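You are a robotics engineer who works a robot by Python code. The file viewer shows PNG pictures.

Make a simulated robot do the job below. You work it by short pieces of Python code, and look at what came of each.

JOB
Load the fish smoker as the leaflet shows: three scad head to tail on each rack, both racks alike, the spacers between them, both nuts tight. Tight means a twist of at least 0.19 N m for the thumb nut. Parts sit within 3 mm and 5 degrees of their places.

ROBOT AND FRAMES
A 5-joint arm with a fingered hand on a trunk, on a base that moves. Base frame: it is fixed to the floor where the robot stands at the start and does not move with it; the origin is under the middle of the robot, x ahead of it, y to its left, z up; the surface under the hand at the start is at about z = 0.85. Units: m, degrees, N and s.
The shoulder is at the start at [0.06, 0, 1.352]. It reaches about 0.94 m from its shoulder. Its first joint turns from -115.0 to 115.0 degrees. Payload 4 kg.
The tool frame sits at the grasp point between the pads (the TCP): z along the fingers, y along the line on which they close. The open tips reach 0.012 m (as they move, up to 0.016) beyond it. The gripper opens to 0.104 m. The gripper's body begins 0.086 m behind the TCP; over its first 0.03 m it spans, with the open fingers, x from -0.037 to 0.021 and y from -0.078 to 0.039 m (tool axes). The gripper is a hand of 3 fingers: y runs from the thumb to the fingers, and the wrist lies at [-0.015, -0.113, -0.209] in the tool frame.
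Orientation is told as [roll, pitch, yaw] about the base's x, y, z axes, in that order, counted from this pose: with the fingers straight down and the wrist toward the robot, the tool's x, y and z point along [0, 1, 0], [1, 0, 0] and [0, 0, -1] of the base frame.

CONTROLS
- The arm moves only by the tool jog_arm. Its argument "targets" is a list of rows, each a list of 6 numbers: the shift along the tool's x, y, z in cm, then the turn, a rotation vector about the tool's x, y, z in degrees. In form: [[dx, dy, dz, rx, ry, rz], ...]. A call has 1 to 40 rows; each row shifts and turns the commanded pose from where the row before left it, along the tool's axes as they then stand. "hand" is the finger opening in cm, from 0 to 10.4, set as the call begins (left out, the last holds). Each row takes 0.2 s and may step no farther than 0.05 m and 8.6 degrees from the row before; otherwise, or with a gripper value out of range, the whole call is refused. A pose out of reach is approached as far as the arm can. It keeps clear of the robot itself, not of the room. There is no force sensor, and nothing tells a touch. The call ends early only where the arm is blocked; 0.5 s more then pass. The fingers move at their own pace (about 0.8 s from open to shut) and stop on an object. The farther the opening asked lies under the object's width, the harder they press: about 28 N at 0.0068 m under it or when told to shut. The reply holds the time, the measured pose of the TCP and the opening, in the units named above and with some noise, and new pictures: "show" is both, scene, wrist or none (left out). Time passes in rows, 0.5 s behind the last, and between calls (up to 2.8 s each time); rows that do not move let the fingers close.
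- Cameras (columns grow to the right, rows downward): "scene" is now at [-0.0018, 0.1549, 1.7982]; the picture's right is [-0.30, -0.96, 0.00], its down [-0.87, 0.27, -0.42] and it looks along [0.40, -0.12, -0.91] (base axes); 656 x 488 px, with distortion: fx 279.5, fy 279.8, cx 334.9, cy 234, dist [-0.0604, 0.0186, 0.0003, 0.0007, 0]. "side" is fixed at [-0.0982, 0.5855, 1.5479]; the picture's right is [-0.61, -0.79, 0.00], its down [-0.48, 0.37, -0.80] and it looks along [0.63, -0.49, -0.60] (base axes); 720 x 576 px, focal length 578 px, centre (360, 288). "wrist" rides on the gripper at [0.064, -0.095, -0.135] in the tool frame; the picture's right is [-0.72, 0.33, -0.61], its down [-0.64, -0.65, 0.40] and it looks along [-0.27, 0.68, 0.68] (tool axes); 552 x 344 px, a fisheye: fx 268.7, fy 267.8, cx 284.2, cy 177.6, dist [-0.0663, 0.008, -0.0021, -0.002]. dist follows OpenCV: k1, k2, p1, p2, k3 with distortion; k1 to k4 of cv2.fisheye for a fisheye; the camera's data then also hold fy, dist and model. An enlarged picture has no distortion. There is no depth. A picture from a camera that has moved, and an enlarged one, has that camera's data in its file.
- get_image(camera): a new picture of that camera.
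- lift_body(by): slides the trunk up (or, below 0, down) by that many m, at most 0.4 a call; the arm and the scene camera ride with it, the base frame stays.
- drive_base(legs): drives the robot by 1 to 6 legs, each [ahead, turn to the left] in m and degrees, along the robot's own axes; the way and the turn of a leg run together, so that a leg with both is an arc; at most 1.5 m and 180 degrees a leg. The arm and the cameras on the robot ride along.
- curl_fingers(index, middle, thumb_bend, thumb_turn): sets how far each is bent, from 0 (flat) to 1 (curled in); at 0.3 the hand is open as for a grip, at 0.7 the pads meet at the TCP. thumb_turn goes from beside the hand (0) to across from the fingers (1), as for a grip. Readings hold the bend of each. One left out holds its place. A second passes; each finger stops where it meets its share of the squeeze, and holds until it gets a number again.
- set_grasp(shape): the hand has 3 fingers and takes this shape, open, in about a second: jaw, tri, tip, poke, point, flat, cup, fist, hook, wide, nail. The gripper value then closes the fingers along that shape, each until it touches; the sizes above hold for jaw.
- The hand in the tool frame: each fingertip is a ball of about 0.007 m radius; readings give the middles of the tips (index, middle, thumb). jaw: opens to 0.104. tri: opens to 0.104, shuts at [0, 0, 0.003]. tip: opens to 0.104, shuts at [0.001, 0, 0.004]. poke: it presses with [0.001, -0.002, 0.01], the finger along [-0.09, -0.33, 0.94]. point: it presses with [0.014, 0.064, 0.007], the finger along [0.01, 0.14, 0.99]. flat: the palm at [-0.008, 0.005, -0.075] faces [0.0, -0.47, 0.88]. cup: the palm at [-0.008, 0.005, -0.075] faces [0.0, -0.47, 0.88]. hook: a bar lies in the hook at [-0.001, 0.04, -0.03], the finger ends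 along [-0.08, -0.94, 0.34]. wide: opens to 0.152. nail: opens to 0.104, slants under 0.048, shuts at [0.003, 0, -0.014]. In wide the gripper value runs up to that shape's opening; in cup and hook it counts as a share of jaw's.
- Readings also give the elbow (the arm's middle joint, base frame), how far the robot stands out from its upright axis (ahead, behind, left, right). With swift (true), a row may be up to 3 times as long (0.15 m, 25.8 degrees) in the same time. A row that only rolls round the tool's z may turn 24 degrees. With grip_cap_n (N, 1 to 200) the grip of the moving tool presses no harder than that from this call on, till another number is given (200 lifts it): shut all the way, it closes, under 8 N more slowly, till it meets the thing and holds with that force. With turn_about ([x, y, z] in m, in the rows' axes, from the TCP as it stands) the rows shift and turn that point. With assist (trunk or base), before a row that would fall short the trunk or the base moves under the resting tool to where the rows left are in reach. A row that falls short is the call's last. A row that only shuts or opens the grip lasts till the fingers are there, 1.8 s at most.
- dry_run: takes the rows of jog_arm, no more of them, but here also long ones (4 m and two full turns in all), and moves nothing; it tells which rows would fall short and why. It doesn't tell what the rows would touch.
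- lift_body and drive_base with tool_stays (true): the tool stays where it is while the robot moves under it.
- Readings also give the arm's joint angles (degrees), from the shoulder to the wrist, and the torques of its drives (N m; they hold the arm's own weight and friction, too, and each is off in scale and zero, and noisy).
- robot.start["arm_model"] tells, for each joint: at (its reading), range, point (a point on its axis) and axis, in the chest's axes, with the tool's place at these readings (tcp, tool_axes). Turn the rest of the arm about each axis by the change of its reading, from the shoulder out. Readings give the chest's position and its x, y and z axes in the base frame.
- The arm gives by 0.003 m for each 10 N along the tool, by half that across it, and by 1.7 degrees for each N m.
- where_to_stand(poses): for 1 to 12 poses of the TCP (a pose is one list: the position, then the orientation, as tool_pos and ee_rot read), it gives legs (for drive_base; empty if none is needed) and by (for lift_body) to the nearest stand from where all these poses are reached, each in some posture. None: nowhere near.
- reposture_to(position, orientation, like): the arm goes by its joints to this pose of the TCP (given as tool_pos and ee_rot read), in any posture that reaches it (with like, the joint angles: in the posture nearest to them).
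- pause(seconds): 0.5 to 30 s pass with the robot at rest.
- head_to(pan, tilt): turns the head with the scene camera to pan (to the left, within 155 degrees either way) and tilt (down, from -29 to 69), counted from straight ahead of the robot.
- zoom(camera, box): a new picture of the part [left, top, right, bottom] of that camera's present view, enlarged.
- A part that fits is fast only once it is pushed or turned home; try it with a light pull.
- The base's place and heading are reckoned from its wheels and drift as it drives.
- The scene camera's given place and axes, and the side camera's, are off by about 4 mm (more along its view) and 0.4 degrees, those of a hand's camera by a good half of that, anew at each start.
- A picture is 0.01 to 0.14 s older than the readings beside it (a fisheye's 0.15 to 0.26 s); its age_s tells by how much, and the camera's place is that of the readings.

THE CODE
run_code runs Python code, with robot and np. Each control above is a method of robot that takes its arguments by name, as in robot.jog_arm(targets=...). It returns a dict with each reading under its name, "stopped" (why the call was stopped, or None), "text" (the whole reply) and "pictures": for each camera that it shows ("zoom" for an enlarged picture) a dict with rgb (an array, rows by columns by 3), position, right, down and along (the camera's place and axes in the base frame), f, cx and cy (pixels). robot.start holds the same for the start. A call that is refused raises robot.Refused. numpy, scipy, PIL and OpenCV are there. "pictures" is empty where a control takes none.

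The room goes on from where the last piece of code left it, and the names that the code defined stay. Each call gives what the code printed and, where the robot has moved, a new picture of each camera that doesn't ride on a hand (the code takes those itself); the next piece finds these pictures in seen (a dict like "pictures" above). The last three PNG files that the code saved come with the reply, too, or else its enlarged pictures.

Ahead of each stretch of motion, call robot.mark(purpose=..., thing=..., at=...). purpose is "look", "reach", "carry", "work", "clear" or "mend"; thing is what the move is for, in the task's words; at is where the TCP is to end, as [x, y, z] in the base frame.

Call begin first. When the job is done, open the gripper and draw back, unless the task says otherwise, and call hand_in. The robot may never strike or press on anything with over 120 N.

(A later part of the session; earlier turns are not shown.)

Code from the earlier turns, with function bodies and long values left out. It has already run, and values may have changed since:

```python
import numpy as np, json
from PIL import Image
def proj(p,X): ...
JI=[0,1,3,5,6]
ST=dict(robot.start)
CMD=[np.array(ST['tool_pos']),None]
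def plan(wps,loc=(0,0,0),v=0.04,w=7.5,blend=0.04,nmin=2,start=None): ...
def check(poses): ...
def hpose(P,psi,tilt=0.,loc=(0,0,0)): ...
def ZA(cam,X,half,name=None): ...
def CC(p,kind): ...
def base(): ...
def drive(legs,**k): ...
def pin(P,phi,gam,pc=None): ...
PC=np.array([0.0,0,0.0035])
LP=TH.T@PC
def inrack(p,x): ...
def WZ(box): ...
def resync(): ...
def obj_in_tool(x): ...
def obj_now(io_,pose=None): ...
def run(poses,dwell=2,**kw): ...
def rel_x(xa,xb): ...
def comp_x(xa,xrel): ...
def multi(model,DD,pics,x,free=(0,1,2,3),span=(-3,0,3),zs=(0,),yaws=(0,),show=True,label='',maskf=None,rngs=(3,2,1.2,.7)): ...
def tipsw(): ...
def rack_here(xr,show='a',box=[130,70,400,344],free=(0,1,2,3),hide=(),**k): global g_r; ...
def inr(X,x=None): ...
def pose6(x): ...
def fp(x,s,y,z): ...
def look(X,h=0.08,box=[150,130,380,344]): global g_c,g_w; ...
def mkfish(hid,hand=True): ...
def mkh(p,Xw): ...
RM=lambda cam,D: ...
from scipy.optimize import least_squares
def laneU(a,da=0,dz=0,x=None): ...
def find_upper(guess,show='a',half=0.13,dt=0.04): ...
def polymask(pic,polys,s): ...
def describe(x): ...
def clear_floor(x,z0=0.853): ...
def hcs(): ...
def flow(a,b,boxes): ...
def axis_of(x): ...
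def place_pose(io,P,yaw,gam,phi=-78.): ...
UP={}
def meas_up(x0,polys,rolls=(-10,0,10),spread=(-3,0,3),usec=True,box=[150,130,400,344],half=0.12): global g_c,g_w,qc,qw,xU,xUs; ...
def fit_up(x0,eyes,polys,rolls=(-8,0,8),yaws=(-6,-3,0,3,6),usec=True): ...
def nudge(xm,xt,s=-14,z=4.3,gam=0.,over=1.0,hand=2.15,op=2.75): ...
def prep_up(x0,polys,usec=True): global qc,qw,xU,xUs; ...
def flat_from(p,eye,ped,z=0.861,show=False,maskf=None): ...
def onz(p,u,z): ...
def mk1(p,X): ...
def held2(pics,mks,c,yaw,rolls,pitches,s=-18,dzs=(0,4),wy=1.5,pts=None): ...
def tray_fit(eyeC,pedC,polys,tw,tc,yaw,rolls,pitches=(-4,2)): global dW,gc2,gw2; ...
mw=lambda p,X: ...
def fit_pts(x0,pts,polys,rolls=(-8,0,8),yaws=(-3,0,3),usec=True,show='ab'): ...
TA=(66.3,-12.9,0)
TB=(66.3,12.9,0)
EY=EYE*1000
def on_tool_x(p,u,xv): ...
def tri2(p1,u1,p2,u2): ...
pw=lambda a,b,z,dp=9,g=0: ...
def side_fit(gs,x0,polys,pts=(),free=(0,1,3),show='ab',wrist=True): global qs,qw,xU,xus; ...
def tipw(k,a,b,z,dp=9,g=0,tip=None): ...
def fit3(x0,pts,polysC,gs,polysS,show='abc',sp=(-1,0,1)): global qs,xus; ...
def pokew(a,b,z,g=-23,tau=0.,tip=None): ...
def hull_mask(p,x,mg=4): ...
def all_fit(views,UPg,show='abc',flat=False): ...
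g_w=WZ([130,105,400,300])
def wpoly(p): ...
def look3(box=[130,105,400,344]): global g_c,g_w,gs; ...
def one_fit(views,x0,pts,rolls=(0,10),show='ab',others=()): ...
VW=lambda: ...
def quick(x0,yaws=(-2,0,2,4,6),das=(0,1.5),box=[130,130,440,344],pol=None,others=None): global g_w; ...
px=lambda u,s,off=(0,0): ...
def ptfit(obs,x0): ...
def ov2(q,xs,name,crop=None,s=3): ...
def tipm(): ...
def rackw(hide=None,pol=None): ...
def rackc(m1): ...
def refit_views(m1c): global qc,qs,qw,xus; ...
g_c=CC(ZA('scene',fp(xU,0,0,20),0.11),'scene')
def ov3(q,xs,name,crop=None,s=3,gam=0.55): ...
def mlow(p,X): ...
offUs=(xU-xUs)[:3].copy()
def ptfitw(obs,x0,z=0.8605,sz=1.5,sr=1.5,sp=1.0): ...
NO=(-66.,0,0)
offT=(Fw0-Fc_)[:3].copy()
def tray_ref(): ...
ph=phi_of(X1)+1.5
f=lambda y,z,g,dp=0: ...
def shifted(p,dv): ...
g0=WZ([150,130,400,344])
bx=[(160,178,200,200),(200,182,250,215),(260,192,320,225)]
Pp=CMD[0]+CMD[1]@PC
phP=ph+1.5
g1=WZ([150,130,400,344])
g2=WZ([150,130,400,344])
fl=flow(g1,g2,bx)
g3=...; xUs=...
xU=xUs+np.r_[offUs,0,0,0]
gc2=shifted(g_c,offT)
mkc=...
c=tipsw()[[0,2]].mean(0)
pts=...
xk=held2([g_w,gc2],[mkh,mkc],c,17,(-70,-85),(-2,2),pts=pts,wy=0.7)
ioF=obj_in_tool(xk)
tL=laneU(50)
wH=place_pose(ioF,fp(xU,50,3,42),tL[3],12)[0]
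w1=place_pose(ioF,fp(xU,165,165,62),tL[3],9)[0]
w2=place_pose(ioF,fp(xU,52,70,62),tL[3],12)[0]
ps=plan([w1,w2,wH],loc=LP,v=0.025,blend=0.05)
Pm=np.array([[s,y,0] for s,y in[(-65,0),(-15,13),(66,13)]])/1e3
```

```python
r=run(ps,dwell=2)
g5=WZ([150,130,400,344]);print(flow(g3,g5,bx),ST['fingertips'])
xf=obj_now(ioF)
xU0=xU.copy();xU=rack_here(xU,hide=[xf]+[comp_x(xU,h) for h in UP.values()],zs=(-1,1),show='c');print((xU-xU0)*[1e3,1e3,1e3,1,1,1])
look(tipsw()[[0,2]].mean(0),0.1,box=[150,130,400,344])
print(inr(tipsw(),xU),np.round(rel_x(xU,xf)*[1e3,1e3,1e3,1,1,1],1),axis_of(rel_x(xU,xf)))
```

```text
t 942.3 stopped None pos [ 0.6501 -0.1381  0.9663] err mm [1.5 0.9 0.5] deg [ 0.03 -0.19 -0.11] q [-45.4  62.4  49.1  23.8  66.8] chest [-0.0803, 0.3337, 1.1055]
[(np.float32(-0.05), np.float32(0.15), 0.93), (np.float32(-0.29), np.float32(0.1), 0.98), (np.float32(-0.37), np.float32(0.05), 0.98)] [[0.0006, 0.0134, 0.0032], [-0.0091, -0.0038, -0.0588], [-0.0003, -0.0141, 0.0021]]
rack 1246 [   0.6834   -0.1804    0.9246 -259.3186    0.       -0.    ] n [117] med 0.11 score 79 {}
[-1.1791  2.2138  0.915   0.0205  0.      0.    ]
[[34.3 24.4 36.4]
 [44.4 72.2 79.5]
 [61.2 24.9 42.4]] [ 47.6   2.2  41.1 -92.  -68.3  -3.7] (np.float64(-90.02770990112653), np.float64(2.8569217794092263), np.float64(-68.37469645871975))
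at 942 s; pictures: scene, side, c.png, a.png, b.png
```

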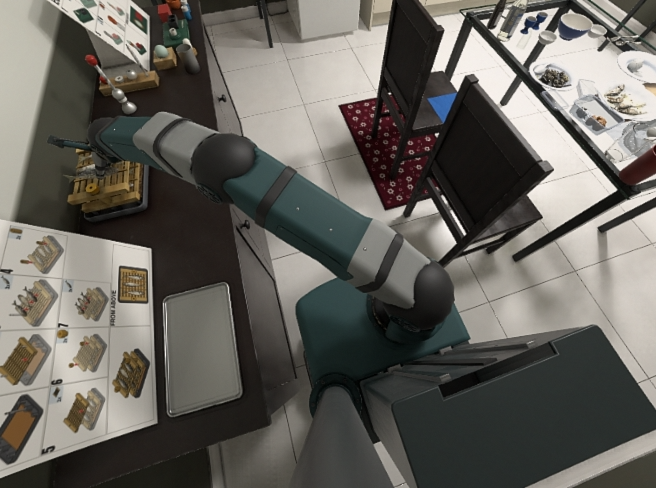

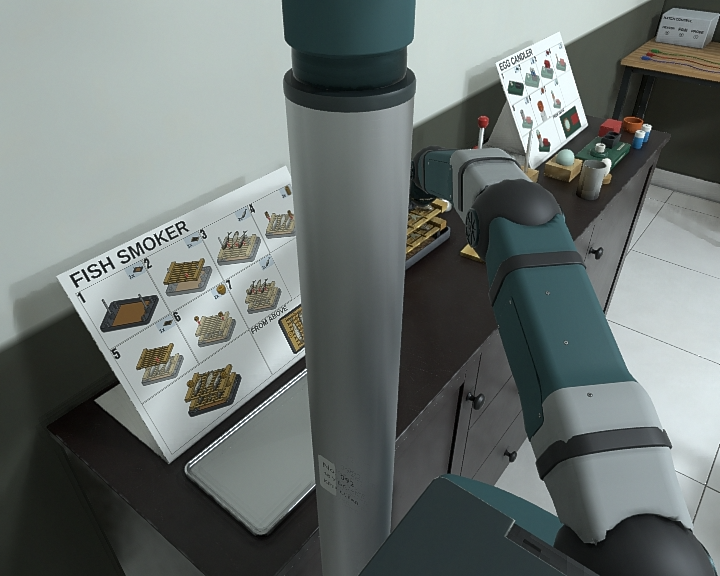

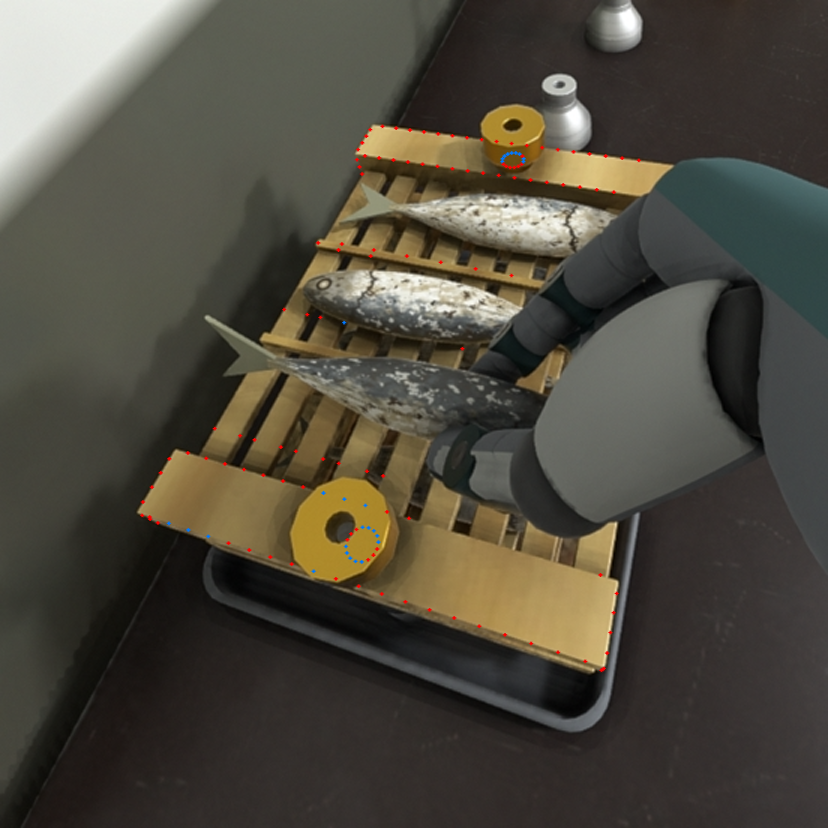

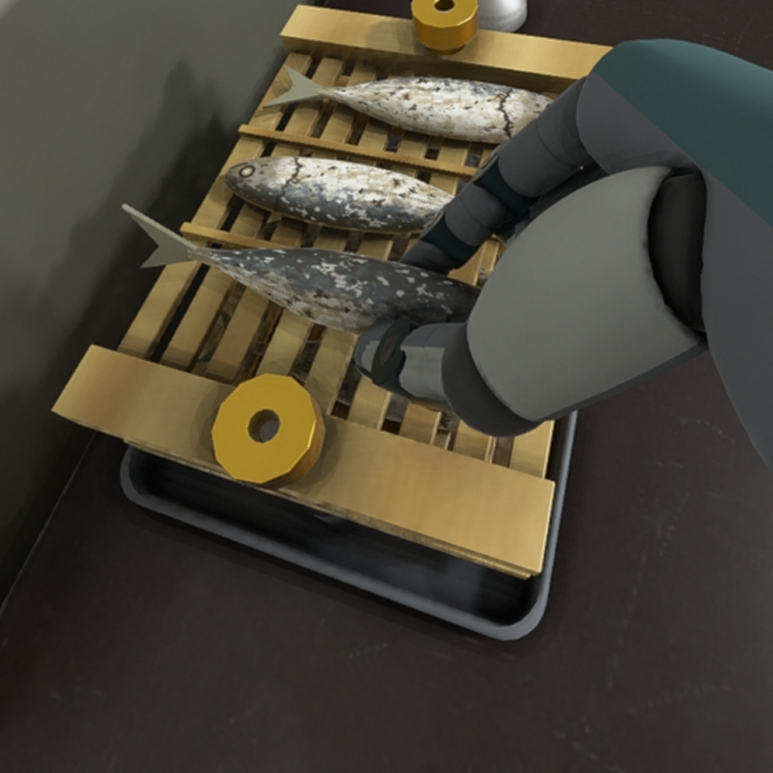

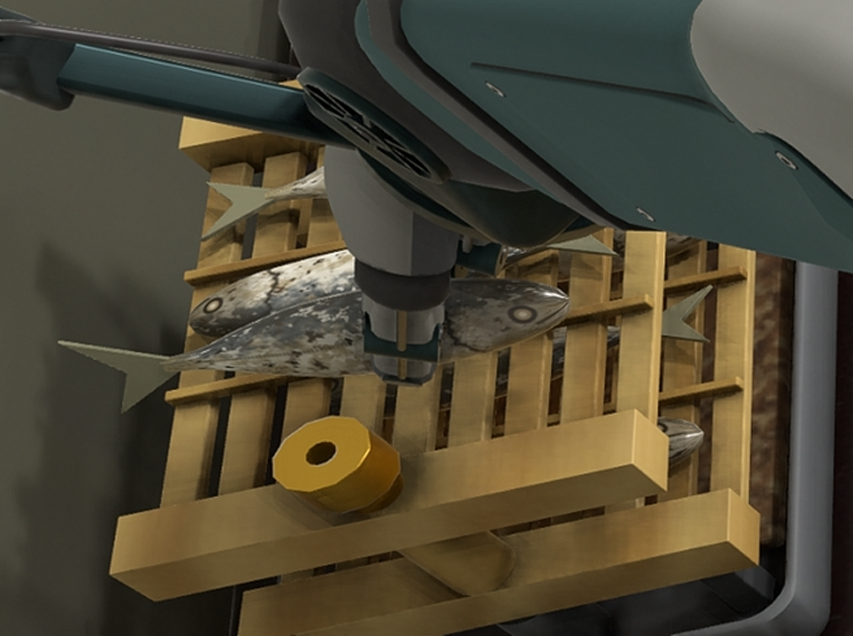

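```python
m1=polymask(g_c,[[[0,0],[0,110],[310,145],[340,250],[360,380],[440,385],[460,275],[510,250],[610,232],[853,275],[853,0]],[[50,330],[200,335],[300,290],[470,275],[580,290],[560,335],[420,385],[180,385],[120,420]]],1.3)
xUs=rackc(m1);qc=inrack(g_c,xUs);qw=inrack(g_w,xU)
obs=[(qw,TA,px([122,205],1.4)),(qw,TB,px([138,268],1.4)),(qc,TA,px([57,342],1.3)),(qc,TB,px([121,414],1.3)),(qc,EY,px([521,314],1.3)),(qc,NO,px([570,303],1.3))]
xr_=rel_x(xU,xf);c=inr(tipsw(),xU)[[0,2]].mean(0)/1e3
def fh(x):
    t,R=pose6(x);ax=R[:,0];sd=np.cross([0,0,1],ax)
    return np.r_[np.concatenate([(proj(p,(t+R@np.array(X)/1e3)[None])[0]-u)*np.linalg.norm(t+R@np.array(X)/1e3-p['position'])*1000/p['f']/0.4 for p,X,u in obs]),1000*(c-t)@sd/0.7]
s_=least_squares(fh,xr_,x_scale=[1e-3]*3+[1]*3);xh_=s_.x;print(np.round(xh_[:3]*1e3,1),np.round(axis_of(xh_),1),np.round(s_.fun*.4,1))
ioF=obj_in_tool(comp_x(xU,xh_));describe(comp_x(xU,xh_));tL=laneU(50)
wb,inf=place_pose(ioF,fp(xU,51.5,1,20.6),tL[3],12);print(inf)
pb=hpose(*wb,LP);print(inr(pb[0]+np.array(ST['fingertips'])@pb[1].T,xU),inr(pb[0]+pb[1]@PC,xU))
```

```text
scene rack 864 [   0.6871   -0.1796    0.9253 -259.3712    0.       -0.    ] n [117] med 0.15 score 69 {}
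[48.5  3.8 41.4] [-89.9   3.7 -69.8] [-1.1 -0.5 -0.7 -0.5  0.8 -0.1  0.3  0.1  0.4  0.1 -0.4 -0.2 -0.4]
axis yaw 10.8 pitch(tail up) 3.7 roll -69.8 tips [[-21.0, -14.1, -3.6], [-21.1, 12.7, 2.3]]
{'phi': np.float64(-81.2), 'tau': 41.6, 'pitch': np.float64(4.2), 'roll': np.float64(-69.8), 'reach': np.float64(0.661)}
[[37.4 21.7 15.4]
 [47.5 69.8 58. ]
 [64.2 22.2 21.4]] [50.6 21.5 17.6]
at 942 s; pictures: none, as the robot has not moved
```

```python
wb,inf=place_pose(ioF,fp(xU,51.8,1.3,20.4),tL[3],12);phL=inf['phi']
wa=place_pose(ioF,fp(xU,51.2,1.5,30),tL[3],12)[0]
ps=plan([wa,wb],loc=LP,v=0.006,blend=0.003);check(ps);run(ps,dwell=1)
gA=WZ([150,130,400,344]);print(flow(g5,gA,bx),ST['fingertips'],np.array(ST['joint torques'])[JI])
bq=inr(CMD[0]+CMD[1]@PC,xU);print(bq)
pw=lambda a,b,z,dp=0,g=12:pin(fp(xU,a,b,z),phL+dp,g)
ps=[(CMD[0].copy(),CMD[1].copy())]+plan([pw(bq[0]-3,bq[1],bq[2]+3.2)[0]],loc=LP,v=0.003);run(ps,dwell=0,hand=2.05);gB=WZ([150,130,400,344]);print(inr(tipsw(),xU)[[0,2]])
ps=plan([pw(44.5,bq[1],23.8)[0],pw(41,bq[1],24.5)[0]],loc=LP,v=0.003,blend=0.002);run(ps,dwell=3,hand=2.55);print(inr(tipsw(),xU)[[0,2]],np.array(ST['joint torques'])[JI])
Image.fromarray(np.hstack([gA['rgb'],gB['rgb']])).save('c.png')
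look(fp(xU,20,0,14),0.1,box=[150,130,400,344])
```

```text
n 6 reach 0.660..0.662 roll [-67. -67.] az [-33. -32.]
t 943.8 stopped None pos [ 0.6507 -0.1357  0.9449] err mm [ 0.4 -0.4  0.3] deg [-0.01  0.04  0.11] q [-45.6  63.8  50.   21.5  67. ] chest [-0.0804, 0.3337, 1.1055]
[(np.float32(0.01), np.float32(0.01), 0.94), (np.float32(-0.03), np.float32(0.01), 0.93), (np.float32(0.0), np.float32(0.01), 0.99)] [[0.0006, 0.0134, 0.0032], [-0.0083, -0.0031, -0.058], [-0.0003, -0.0141, 0.0021]] [  0.73 -24.26  -9.15  -0.96  -0.08]
[50.9 21.8 17.4]
t 945.9 stopped None pos [ 0.6514 -0.1383  0.9485] err mm [ 0.5 -0.1  0.7] deg [ 0.   -0.01 -0.1 ] q [-45.4  64.   49.1  22.2  66.9] chest [-0.0803, 0.3337, 1.1055]
[[33.2 22.1 18.8]
 [62.8 22.7 24.3]]
t 947.6 stopped None pos [ 0.6524 -0.1442  0.9524] err mm [0.2 0.8 0.7] deg [ 0.04 -0.26 -0.26] q [-45.1  65.3  45.8  24.7  66.5] chest [-0.0803, 0.3337, 1.1055]
[[21.  22.3 19.4]
 [61.  22.5 30. ]] [  0.78 -24.21  -9.09  -0.96  -0.11]
at 948 s; pictures: scene, side, c.png, a.png, b.png
```

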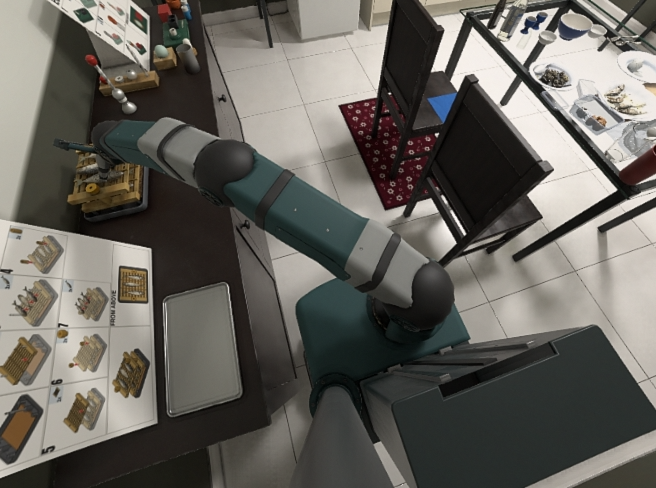

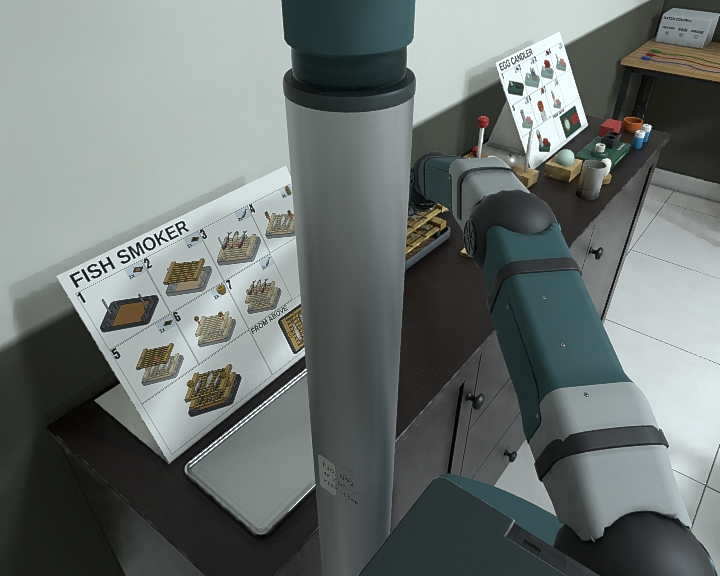

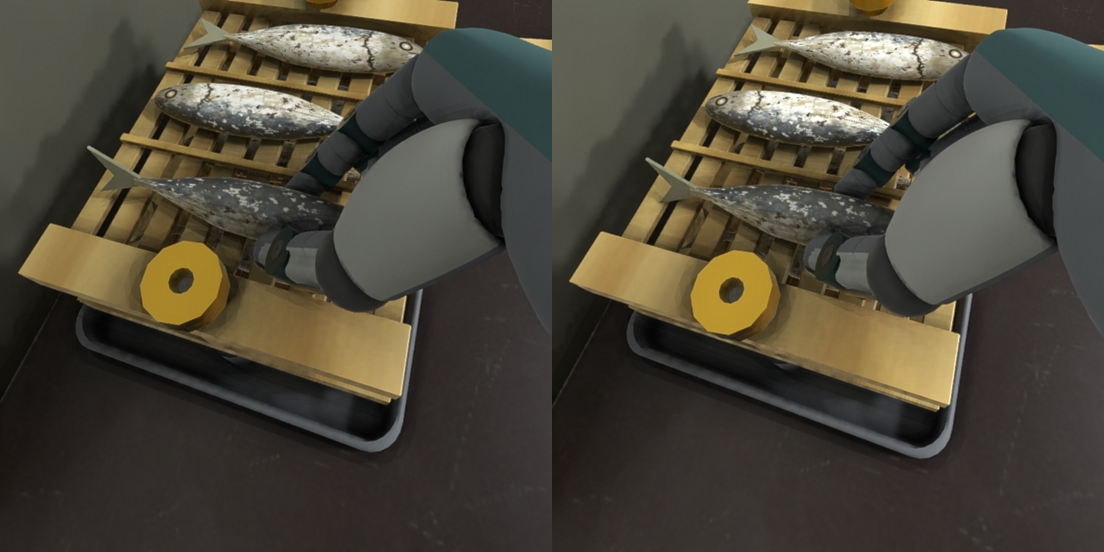

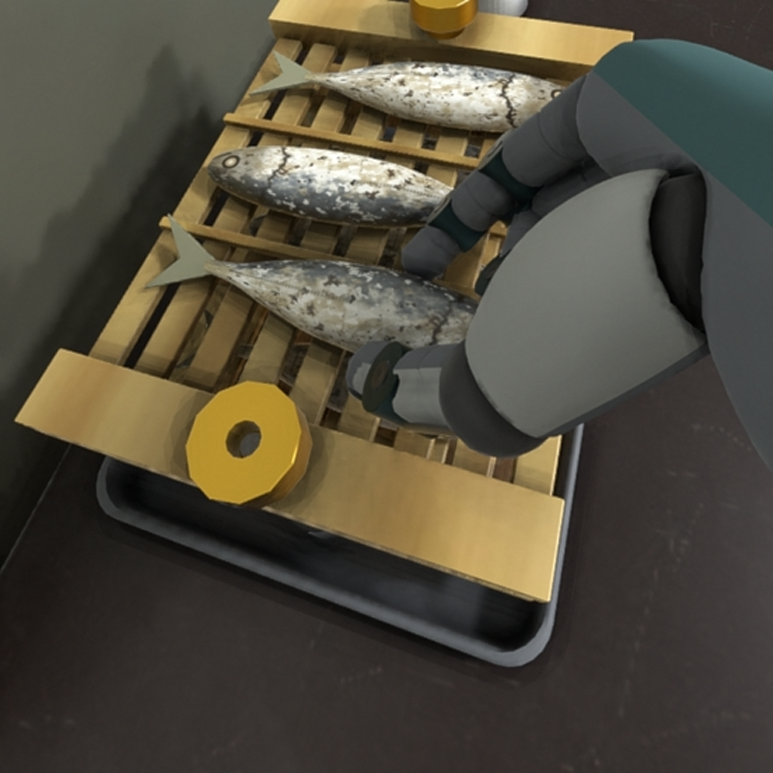

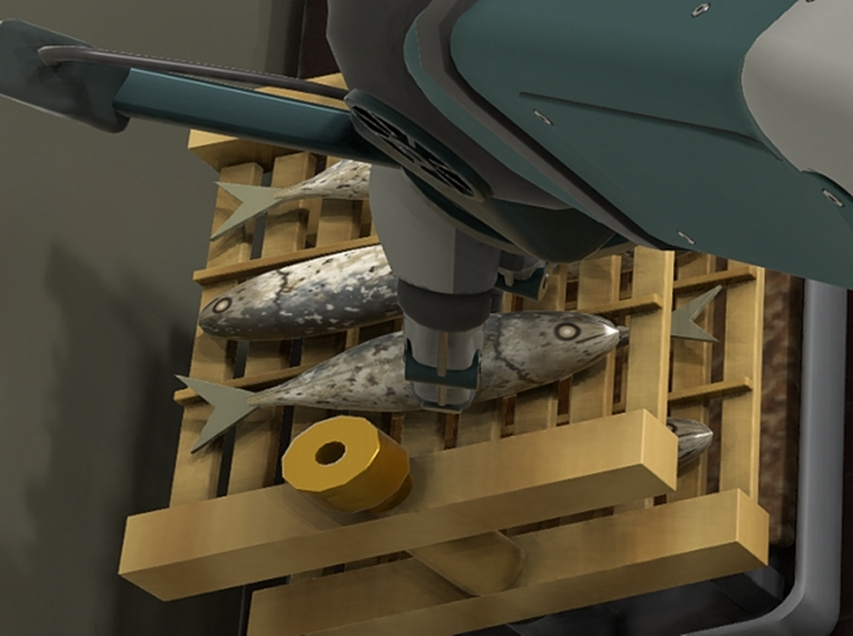

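```python
def both(xg,polC):
    global xU,xUs,qw,qc
    hid=list(UP.values())+[xg]
    m2=mkfish([comp_x(xU,h) for h in hid],hand=True)
    xw_=multi(RM,{},[g_w],xU,free=(0,1,2,3),span=(-1,0,1),maskf=m2,show=False,rngs=(2,1.2,.7),label='rack');qw=inrack(g_w,xw_)
    m1=polymask(g_c,polC,1.3);m3=mkfish([comp_x(xUs,h) for h in hid],hand=False)
    xUs=multi(RM,{},[g_c],xUs,free=(0,1,3),span=(-1,0,1),maskf=lambda p,X:m1(p,X)&m3(p,X),show=False,rngs=(2,1.2,.7),label='scene rack');qc=inrack(g_c,xUs)
    print('tips by camera',inr(tipsw(),xw_)[[0,2]].tolist(),'by command',inr(tipsw(),xU)[[0,2]].tolist());return xw_
def ptfit2(obs,x0):
    def f(x):
        t,R=pose6(x);y,pt,ro=axis_of(x);r=np.radians(ro)
        return np.r_[np.concatenate([(proj(p,(t+R@np.array(X)/1e3)[None])[0]-u)*np.linalg.norm(t+R@np.array(X)/1e3-p['position'])*1000/p['f']/0.4 for p,X,u in obs]),(fp(x,-18,0,0)[2]*1000-6-np.hypot(13.4*np.sin(r),8*np.cos(r)))/0.5,pt/2]
    s=least_squares(f,x0,x_scale=[1e-3]*3+[1]*3);print(np.round(s.x[:3]*1000,1),'yaw,pitch,roll',np.round(axis_of(s.x),1),'belly',np.round(1000*fp(s.x,-18.5,0,0),1),'res',np.round(s.fun*0.4,1));return s.x
polL=[[[0,0],[0,100],[120,135],[370,170],[400,330],[410,410],[475,410],[495,295],[555,300],[560,260],[650,252],[853,295],[853,0]]]
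xg=np.array([0.042,0,0.015,-90,-25,0]);xw=both(xg,polL)
xL=ptfit2([(qw,TA,px([169,214],1.4)),(qw,TB,px([144,288],1.4)),(qc,TA,px([175,375],1.3)),(qc,TB,px([191,455],1.3)),(qc,EY,px([567,331],1.3)),(qc,NO,px([619,335],1.3))],xg)
t_,R_=pose6(xL);print((inr(tipsw(),xw)[[0,2]]-t_*1000)@R_)
print('mid eye',tri2(qw,px([231,161],1.4),qc,px([222,305],1.3)))
ov2(qw,[xL],'a.png',(80,120,400,300),3);ov2(qc,[xL],'b.png',(110,200,510,370),2.6)
```

```text
rack 1142 [   0.6837   -0.1806    0.9247 -258.9751    0.       -0.    ] n [115] med 0.16 score 72 {}
scene rack 793 [   0.6871   -0.1797    0.9253 -259.3674    0.       -0.    ] n [100] med 0.14 score 65 {}
tips by camera [[21.5, 22.5, 19.3], [61.5, 22.5, 29.9]] by command [[21.0, 22.3, 19.4], [61.0, 22.5, 30.0]]
[40.4  0.6 14.9] yaw,pitch,roll [-92.   -0.6 -22.8] belly [41.  19.1 15.1] res [-0.4 -0.3 -0.6  0.   0.4  0.2  0.3 -0.4  0.7  0.8 -0.6 -0.7  0.  -0.1]
[[-21.2932 -19.7447  -3.755 ]
 [-22.805   12.9973  21.5043]]
mid eye (array([  1.8, -53.1,  20.6]), np.float64(0.06))
at 948 s; pictures: a.png, b.png
```

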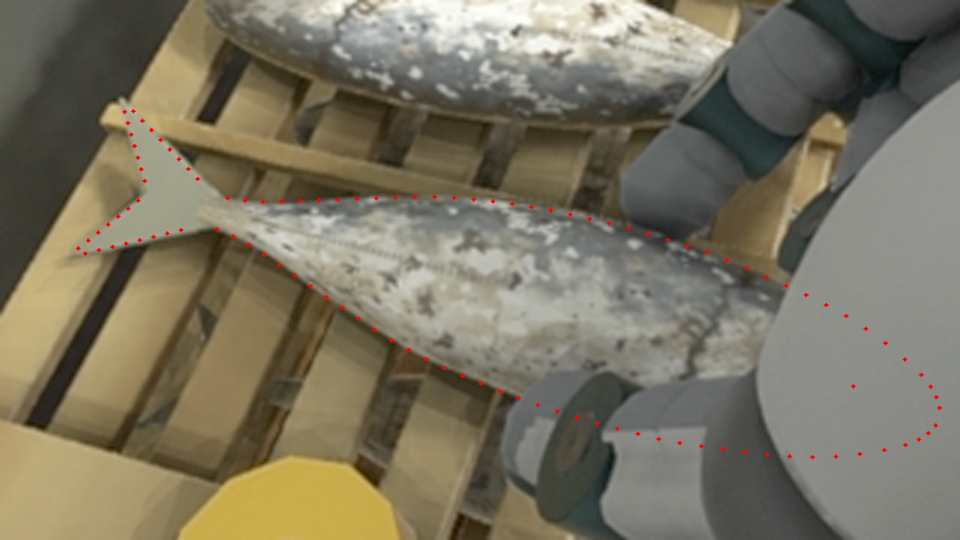

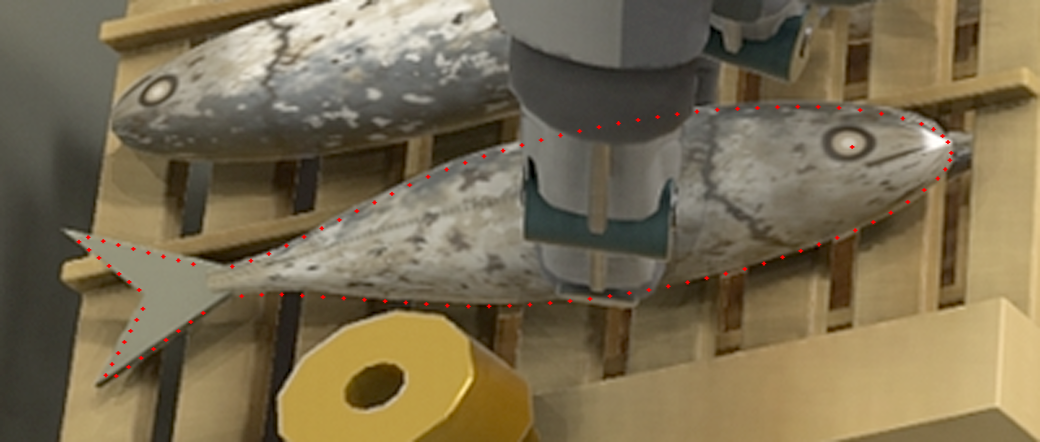

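```python
phM=phL
def tw(a,b,z,dp=0,g=12): return tipw(0,a,b,z,dp,g)[0]
robot.mark(purpose='work',thing='scad in the left lane of the upper rack, push it to the middle of the lane',at=[float(a) for a in fp(xU,52,19,26)])
ps=plan([tw(17.6,21.5,20.6),tw(17.0,18.6,21.0)],loc=LP,v=0.0025,blend=0.001);ps+=[ps[-1]];run(ps,dwell=0)
gA=WZ([150,130,400,344])
ps=plan([tw(24.2,18.6,21.0)],loc=LP,v=0.0018);run(ps,dwell=2);print(np.array(ST['joint torques'])[JI])
look(fp(xU,20,0,14),0.1,box=[150,130,400,344]);Image.fromarray(gA['rgb']).save('c.png')
```

```text
t 948.9 stopped None pos [ 0.657  -0.1485  0.9544] err mm [ 0.4 -0.2  1.1] deg [ 0.2   0.01 -0.2 ] q [-45.   67.2  41.5  27.5  66.3] chest [-0.0803, 0.3337, 1.1055]
t 950.6 stopped None pos [ 0.6563 -0.1393  0.9535] err mm [1.1 1.9 0.3] deg [ 0.12 -0.12  0.07] q [-45.5  65.   46.2  24.   66.9] chest [-0.0803, 0.3338, 1.1055]
[  0.86 -23.95  -9.52  -0.87  -0.12]
at 951 s; pictures: scene, side, a.png, b.png, c.png
```

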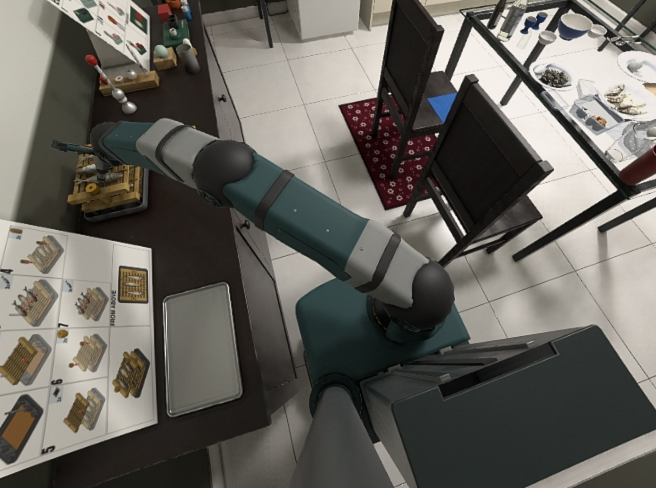

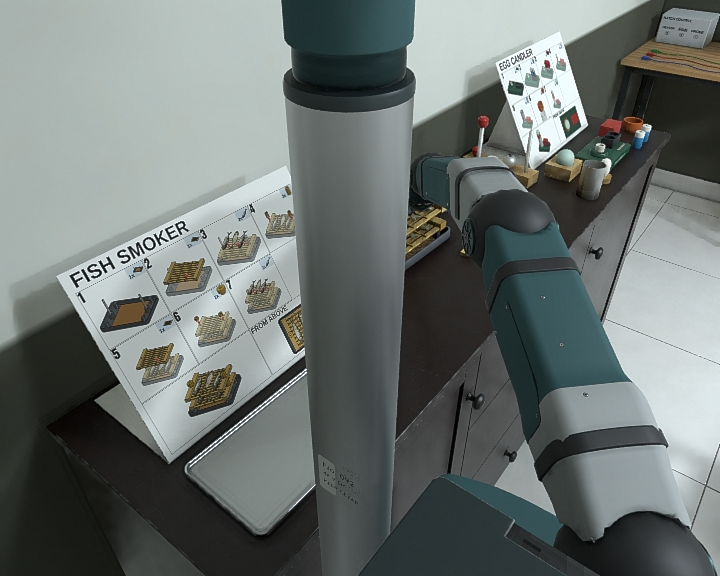

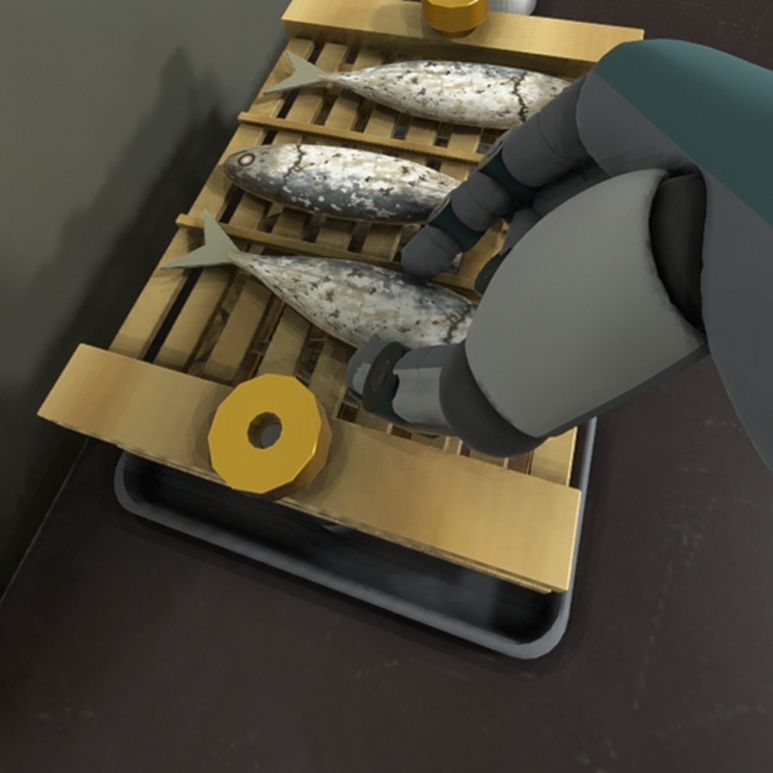

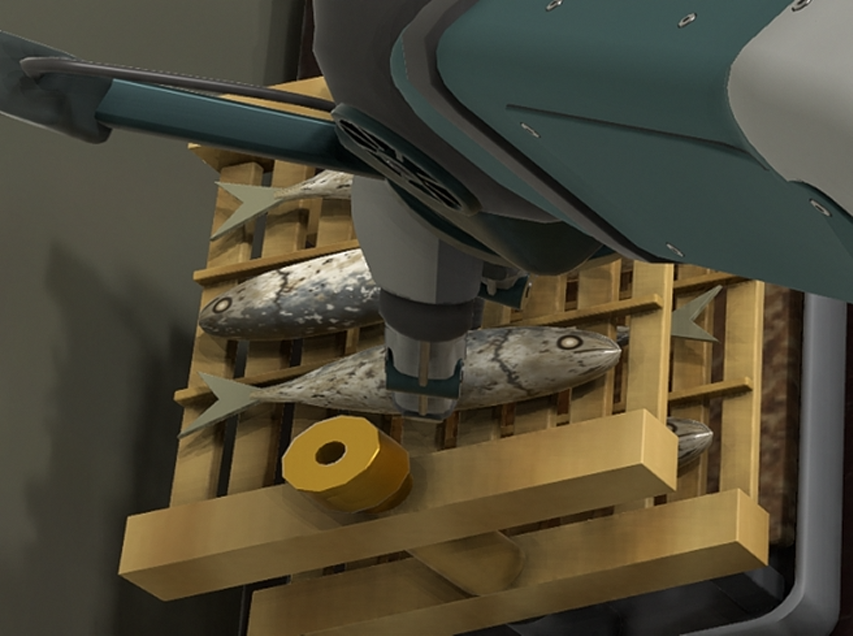

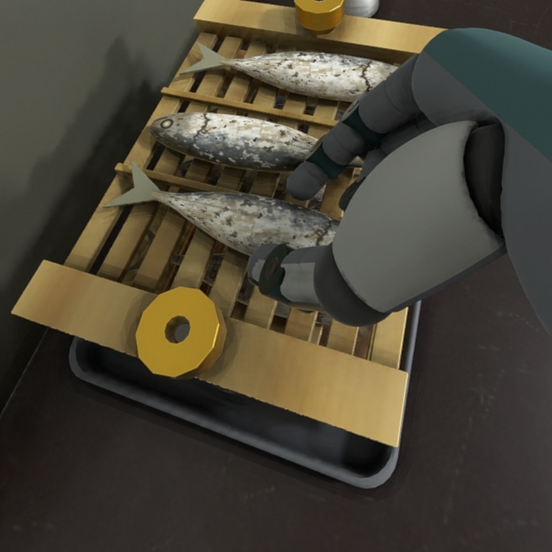

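```python
polL=[[[0,0],[0,110],[100,145],[350,175],[382,340],[395,420],[460,420],[485,305],[535,312],[540,280],[660,265],[853,305],[853,0]]]
xw=both(np.array([0.043,0,0.014,-95,0,0]),polL)
xL=ptfit2([(qw,TA,px([205,209],1.4)),(qw,TB,px([161,268],1.4)),(qc,TA,px([197,371],1.3)),(qc,TB,px([177,438],1.3)),(qc,EY,px([570,342],1.3)),(qc,NO,px([621,350],1.3))],np.array([0.043,0,0.014,-95,0,0]))
t_,R_=pose6(xL);print((inr(tipsw(),xw)[[0,2]]-t_*1000)@R_)
```

```text
rack 1189 [   0.6838   -0.1809    0.925  -259.2205    0.       -0.    ] n [116] med 0.11 score 80 {}
scene rack 797 [   0.6871   -0.1797    0.9253 -259.3491    0.       -0.    ] n [102] med 0.15 score 66 {}
tips by camera [[24.8, 18.9, 20.6], [64.8, 19.1, 31.1]] by command [[24.2, 18.6, 21.0], [64.2, 18.9, 31.5]]
[41.1  0.9 14. ] yaw,pitch,roll [-96.4  -0.1   0.1] belly [43.2 19.3 14.1] res [-1.  -0.7 -1.   0.2  0.5  0.1  0.6 -0.5  0.7  0.1 -0.7 -0.1  0.1 -0. ]
[[-16.1102 -18.2144   6.5509]
 [-20.8032  21.5265  16.9874]]
at 951 s; pictures: none, as the robot has not moved
```

```python
m2=mkfish([comp_x(xU,h) for h in list(UP.values())+[np.array([0.038,0,0.014,-93,0,0])]],hand=False);m1=polymask(gA,[[[240,250],[290,165],[430,25],[552,25],[552,330],[330,335]]],1.)
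xa_=multi(RM,{},[gA],xU,free=(0,1,2,3),span=(-1,0,1),maskf=lambda p,X:m1(p,X)&m2(p,X),show=False,rngs=(2,1.2,.7),label='rack');qa=inrack(gA,xa_)
print('tail before',np.round(1000*onz(qa,np.array([131,162.]),0.0145),1),np.round(1000*onz(qa,np.array([103,208.]),0.0135),1))
print('tail now',np.round(1000*onz(qw,px([205,209],1.4),0.014),1),np.round(1000*onz(qw,px([161,268],1.4),0.014),1))
ov2(qa,[np.array([0.0368,0.0007,0.0142,-93,-3,0])],'a.png',(80,120,400,300),3);ov2(qw,[xL],'b.png',(80,120,400,300),3)
```

```text
rack 1370 [   0.6847   -0.1803    0.9256 -259.1362    0.       -0.    ] n [126] med 0.14 score 83 {}
tail before [ 23.5 -63.5  14.5] [ 48.1 -64.6  13.5]
tail now [ 21.4 -62.2  14. ] [ 46.1 -65.6  14. ]
at 951 s; pictures: a.png, b.png
```

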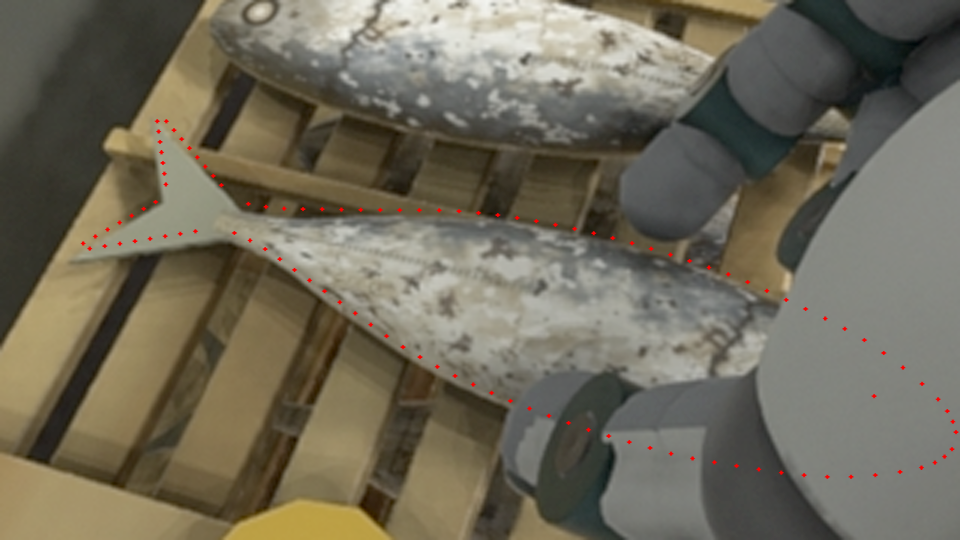

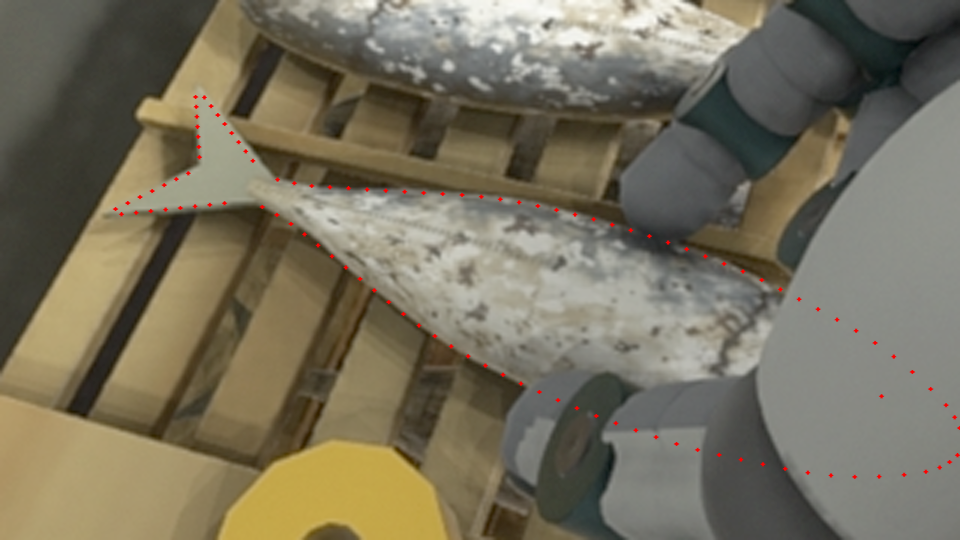

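```python
ps=plan([tw(21.8,17,21.2),tw(21.8,12.3,21.2)],loc=LP,v=0.003,blend=0.001)
ps+=plan([tw(27.4,12.3,21.2)],loc=LP,v=0.0018,start=ps[-1]);run(ps,dwell=2);print(np.array(ST['joint torques'])[JI],inr(tipsw(),xU)[[0,2]])
look(fp(xU,20,0,14),0.1,box=[150,130,400,344])
```

```text
t 953.1 stopped None pos [ 0.6612 -0.1352  0.9535] err mm [0.5 1.7 0.1] deg [ 0.   -0.02 -0.  ] q [-45.9  65.4  45.9  23.2  67.6] chest [-0.0803, 0.3337, 1.1055]
[  0.76 -23.73  -9.53  -0.92  -0.14] [[27.4 12.3 21.2]
 [67.4 12.6 31.7]]
at 953 s; pictures: scene, side, a.png, b.png
```

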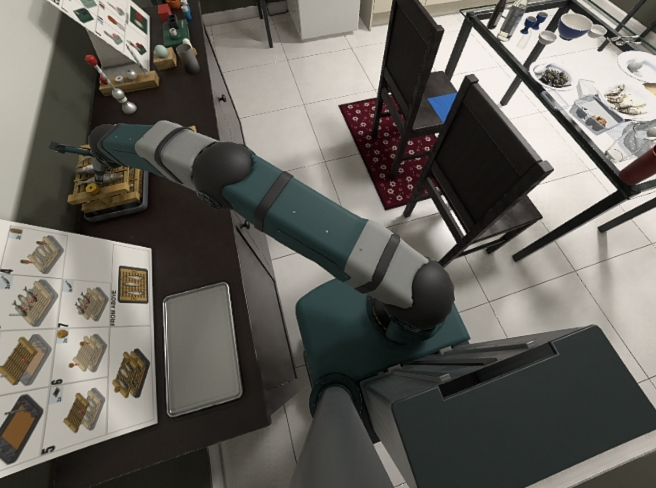

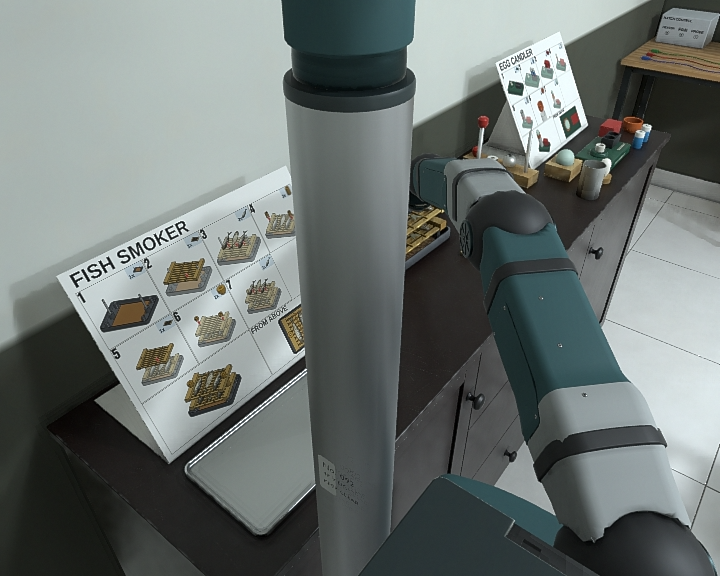

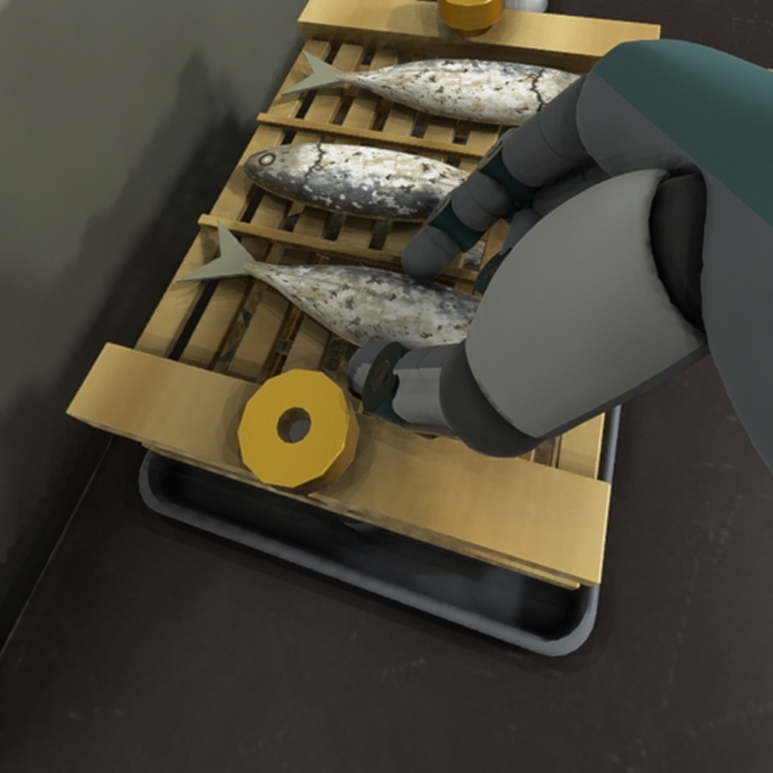

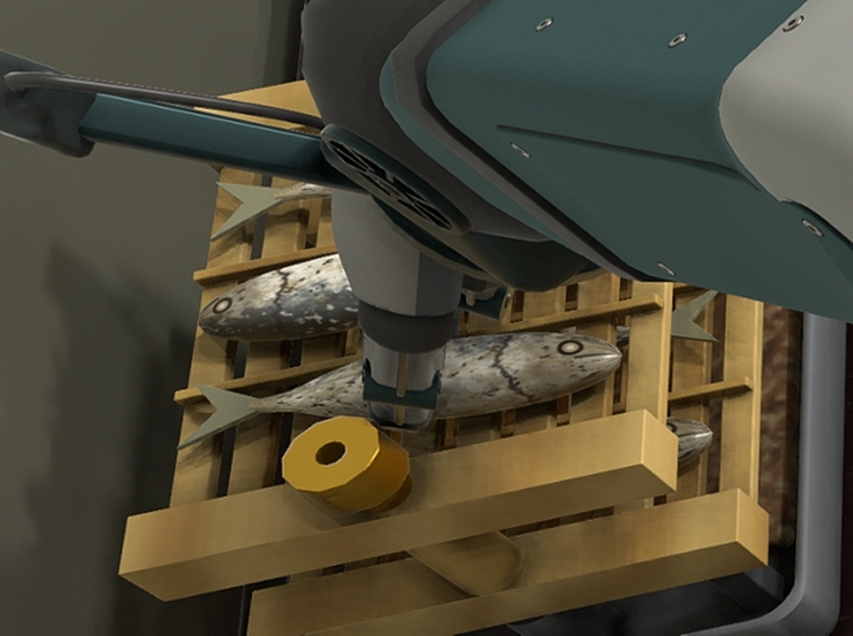

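```python
polL=[[[0,0],[0,140],[85,160],[330,190],[358,345],[372,432],[438,432],[465,320],[515,325],[520,295],[650,285],[853,325],[853,0]]]
xw=both(np.array([0.045,0,0.014,-95,0,0]),polL)
xL=ptfit2([(qw,TA,px([218,223],1.4)),(qw,TB,px([176,282],1.4)),(qc,TA,px([195,382],1.3)),(qc,TB,px([177,449],1.3)),(qc,EY,px([570,347],1.3)),(qc,NO,px([621,355],1.3))],xL)
t_,R_=pose6(xL);print((inr(tipsw(),xw)[[0,2]]-t_*1000)@R_)
```

```text
rack 1164 [   0.6837   -0.1809    0.9246 -259.235     0.       -0.    ] n [111] med 0.10 score 81 {}
scene rack 789 [   0.6872   -0.1796    0.9253 -259.2986    0.       -0.    ] n [97] med 0.14 score 65 {}
tips by camera [[28.0, 12.5, 21.3], [68.0, 12.7, 31.7]] by command [[27.4, 12.3, 21.2], [67.4, 12.6, 31.7]]
[45.3  1.7 14.9] yaw,pitch,roll [-95.3  -0.2   0.4] belly [47.  20.1 14.9] res [-0.1 -1.4 -0.2  0.1  0.2  0.8  0.   0.1  0.8  0.3 -0.4 -0.2  0.7 -0. ]
[[ -9.2346 -18.1776   6.5306]
 [-13.1472  21.7049  16.6437]]
at 953 s; pictures: none, as the robot has not moved
```

```python
print(ST['fingertips'],ST['width'])
tI=np.array([0.001,0.0163,0.0035]);tT=np.array([-0.0002,-0.0174,0.0028])
for dp,g in((0,12),(0,16),(-3,16),(-3,18),(-6,20),(-8,20),(-6,16)):
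    wp,tau,re=tipw(0,31.8,8,21.2,dp,g,tip=tI);p,R=hpose(*wp,LP);T=inr(p+R@tT,xU)
    print(dp,g,tau,re,T,'nut gap %.1f'%(np.hypot(87-T[0]-0.6,T[1])-14),'middle finger',inr(p+R@np.array([-0.009,0.03,-0.045]),xU))
```

```text
[[-0.0004, 0.0206, 0.0042], [-0.0092, -0.0046, -0.048], [-0.0003, -0.0207, 0.0017]] 0.0285
0 12 42.8 0.67 [64.9  8.3 27.9] nut gap 9.0 middle finger [13.7 48.9 46.5]
0 16 35.5 0.696 [64.3  8.3 30.4] nut gap 9.6 middle finger [10.5 45.  49.8]
-3 16 42.4 0.677 [64.3  6.6 30.2] nut gap 9.1 middle finger [14.1 49.7 45.4]
-3 18 37.6 0.693 [63.9  6.6 31.4] nut gap 9.4 middle finger [12.1 47.3 47.7]
Traceback (most recent call last):
  File "code501", line 5, in <module>
    wp,tau,re=tipw(0,31.8,8,21.2,dp,g,tip=tI);p,R=hpose(*wp,LP);T=inr(p+R@tT,xU)
              ~~~~^^^^^^^^^^^^^^^^^^^^^^^^^^^
  File "code423", line 6, in tipw
    wp,tau,inf=pin(P,phM+dp,g);p,R=hpose(*wp,LP);P=P+T-(p+R@tip)
               ~~~^^^^^^^^^^^^
  File "code44", line 11, in pin
    tau,R,Wr=solve_tau(np.array(P,float),phi,gam,loc=pc);_,psi,tilt,inf=hstate(P-R@pc,R)
             ~~~~~~~~~^^^^^^^^^^^^^^^^^^^^^^^^^^^^^^^^^^
  File "code39", line 13, in solve_tau
    tau=brentq(f,-85,85);R=Rpinch(phi,gam,tau);Wr=P+R@(WT-np.array(loc))
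ValueError: f(a) and f(b) must have different signs
at 953 s; pictures: none, as the robot has not moved
```

```python
ps=plan([tw(24,11,21.5,0,13),tw(23.2,8,21.5,0,14)],loc=LP,v=0.003,blend=0.001);check(ps);run(ps,dwell=0)
ps=plan([tipw(0,30.8,8,21.3,0,14,tip=tI)[0]],loc=LP,v=0.0018);check(ps);run(ps,dwell=2,hand=2.0);print(np.array(ST['joint torques'])[JI],inr(tipsw(),xU)[[0,2]],ST['fingertips'])
look(fp(xU,20,0,14),0.1,box=[150,130,400,344])
```

```text
n 5 reach 0.671..0.687 roll [-68. -67.] az [-32. -32.]
t 954.5 stopped None pos [ 0.668  -0.1397  0.9541] err mm [ 2.   0.8 -0.4] deg [ 0.13 -0.17 -0.15] q [-45.9  71.6  31.9  35.2  66.8] chest [-0.0802, 0.3337, 1.1055]
n 5 reach 0.683..0.687 roll [-67. -67.] az [-32. -32.]
t 956.7 stopped None pos [ 0.6662 -0.1365  0.9525] err mm [1.7 0.4 0.6] deg [0.08 0.13 0.03] q [-46.   70.5  34.2  33.9  66.9] chest [-0.0803, 0.3337, 1.1055]
[  0.67 -24.51  -9.27  -0.86  -0.12] [[30.   8.7 19.8]
 [63.7  7.4 29.2]] [[-0.0003, 0.0175, 0.004], [-0.0092, -0.0046, -0.048], [0.0004, -0.0175, 0.0034]]
at 957 s; pictures: scene, side, a.png, b.png
```

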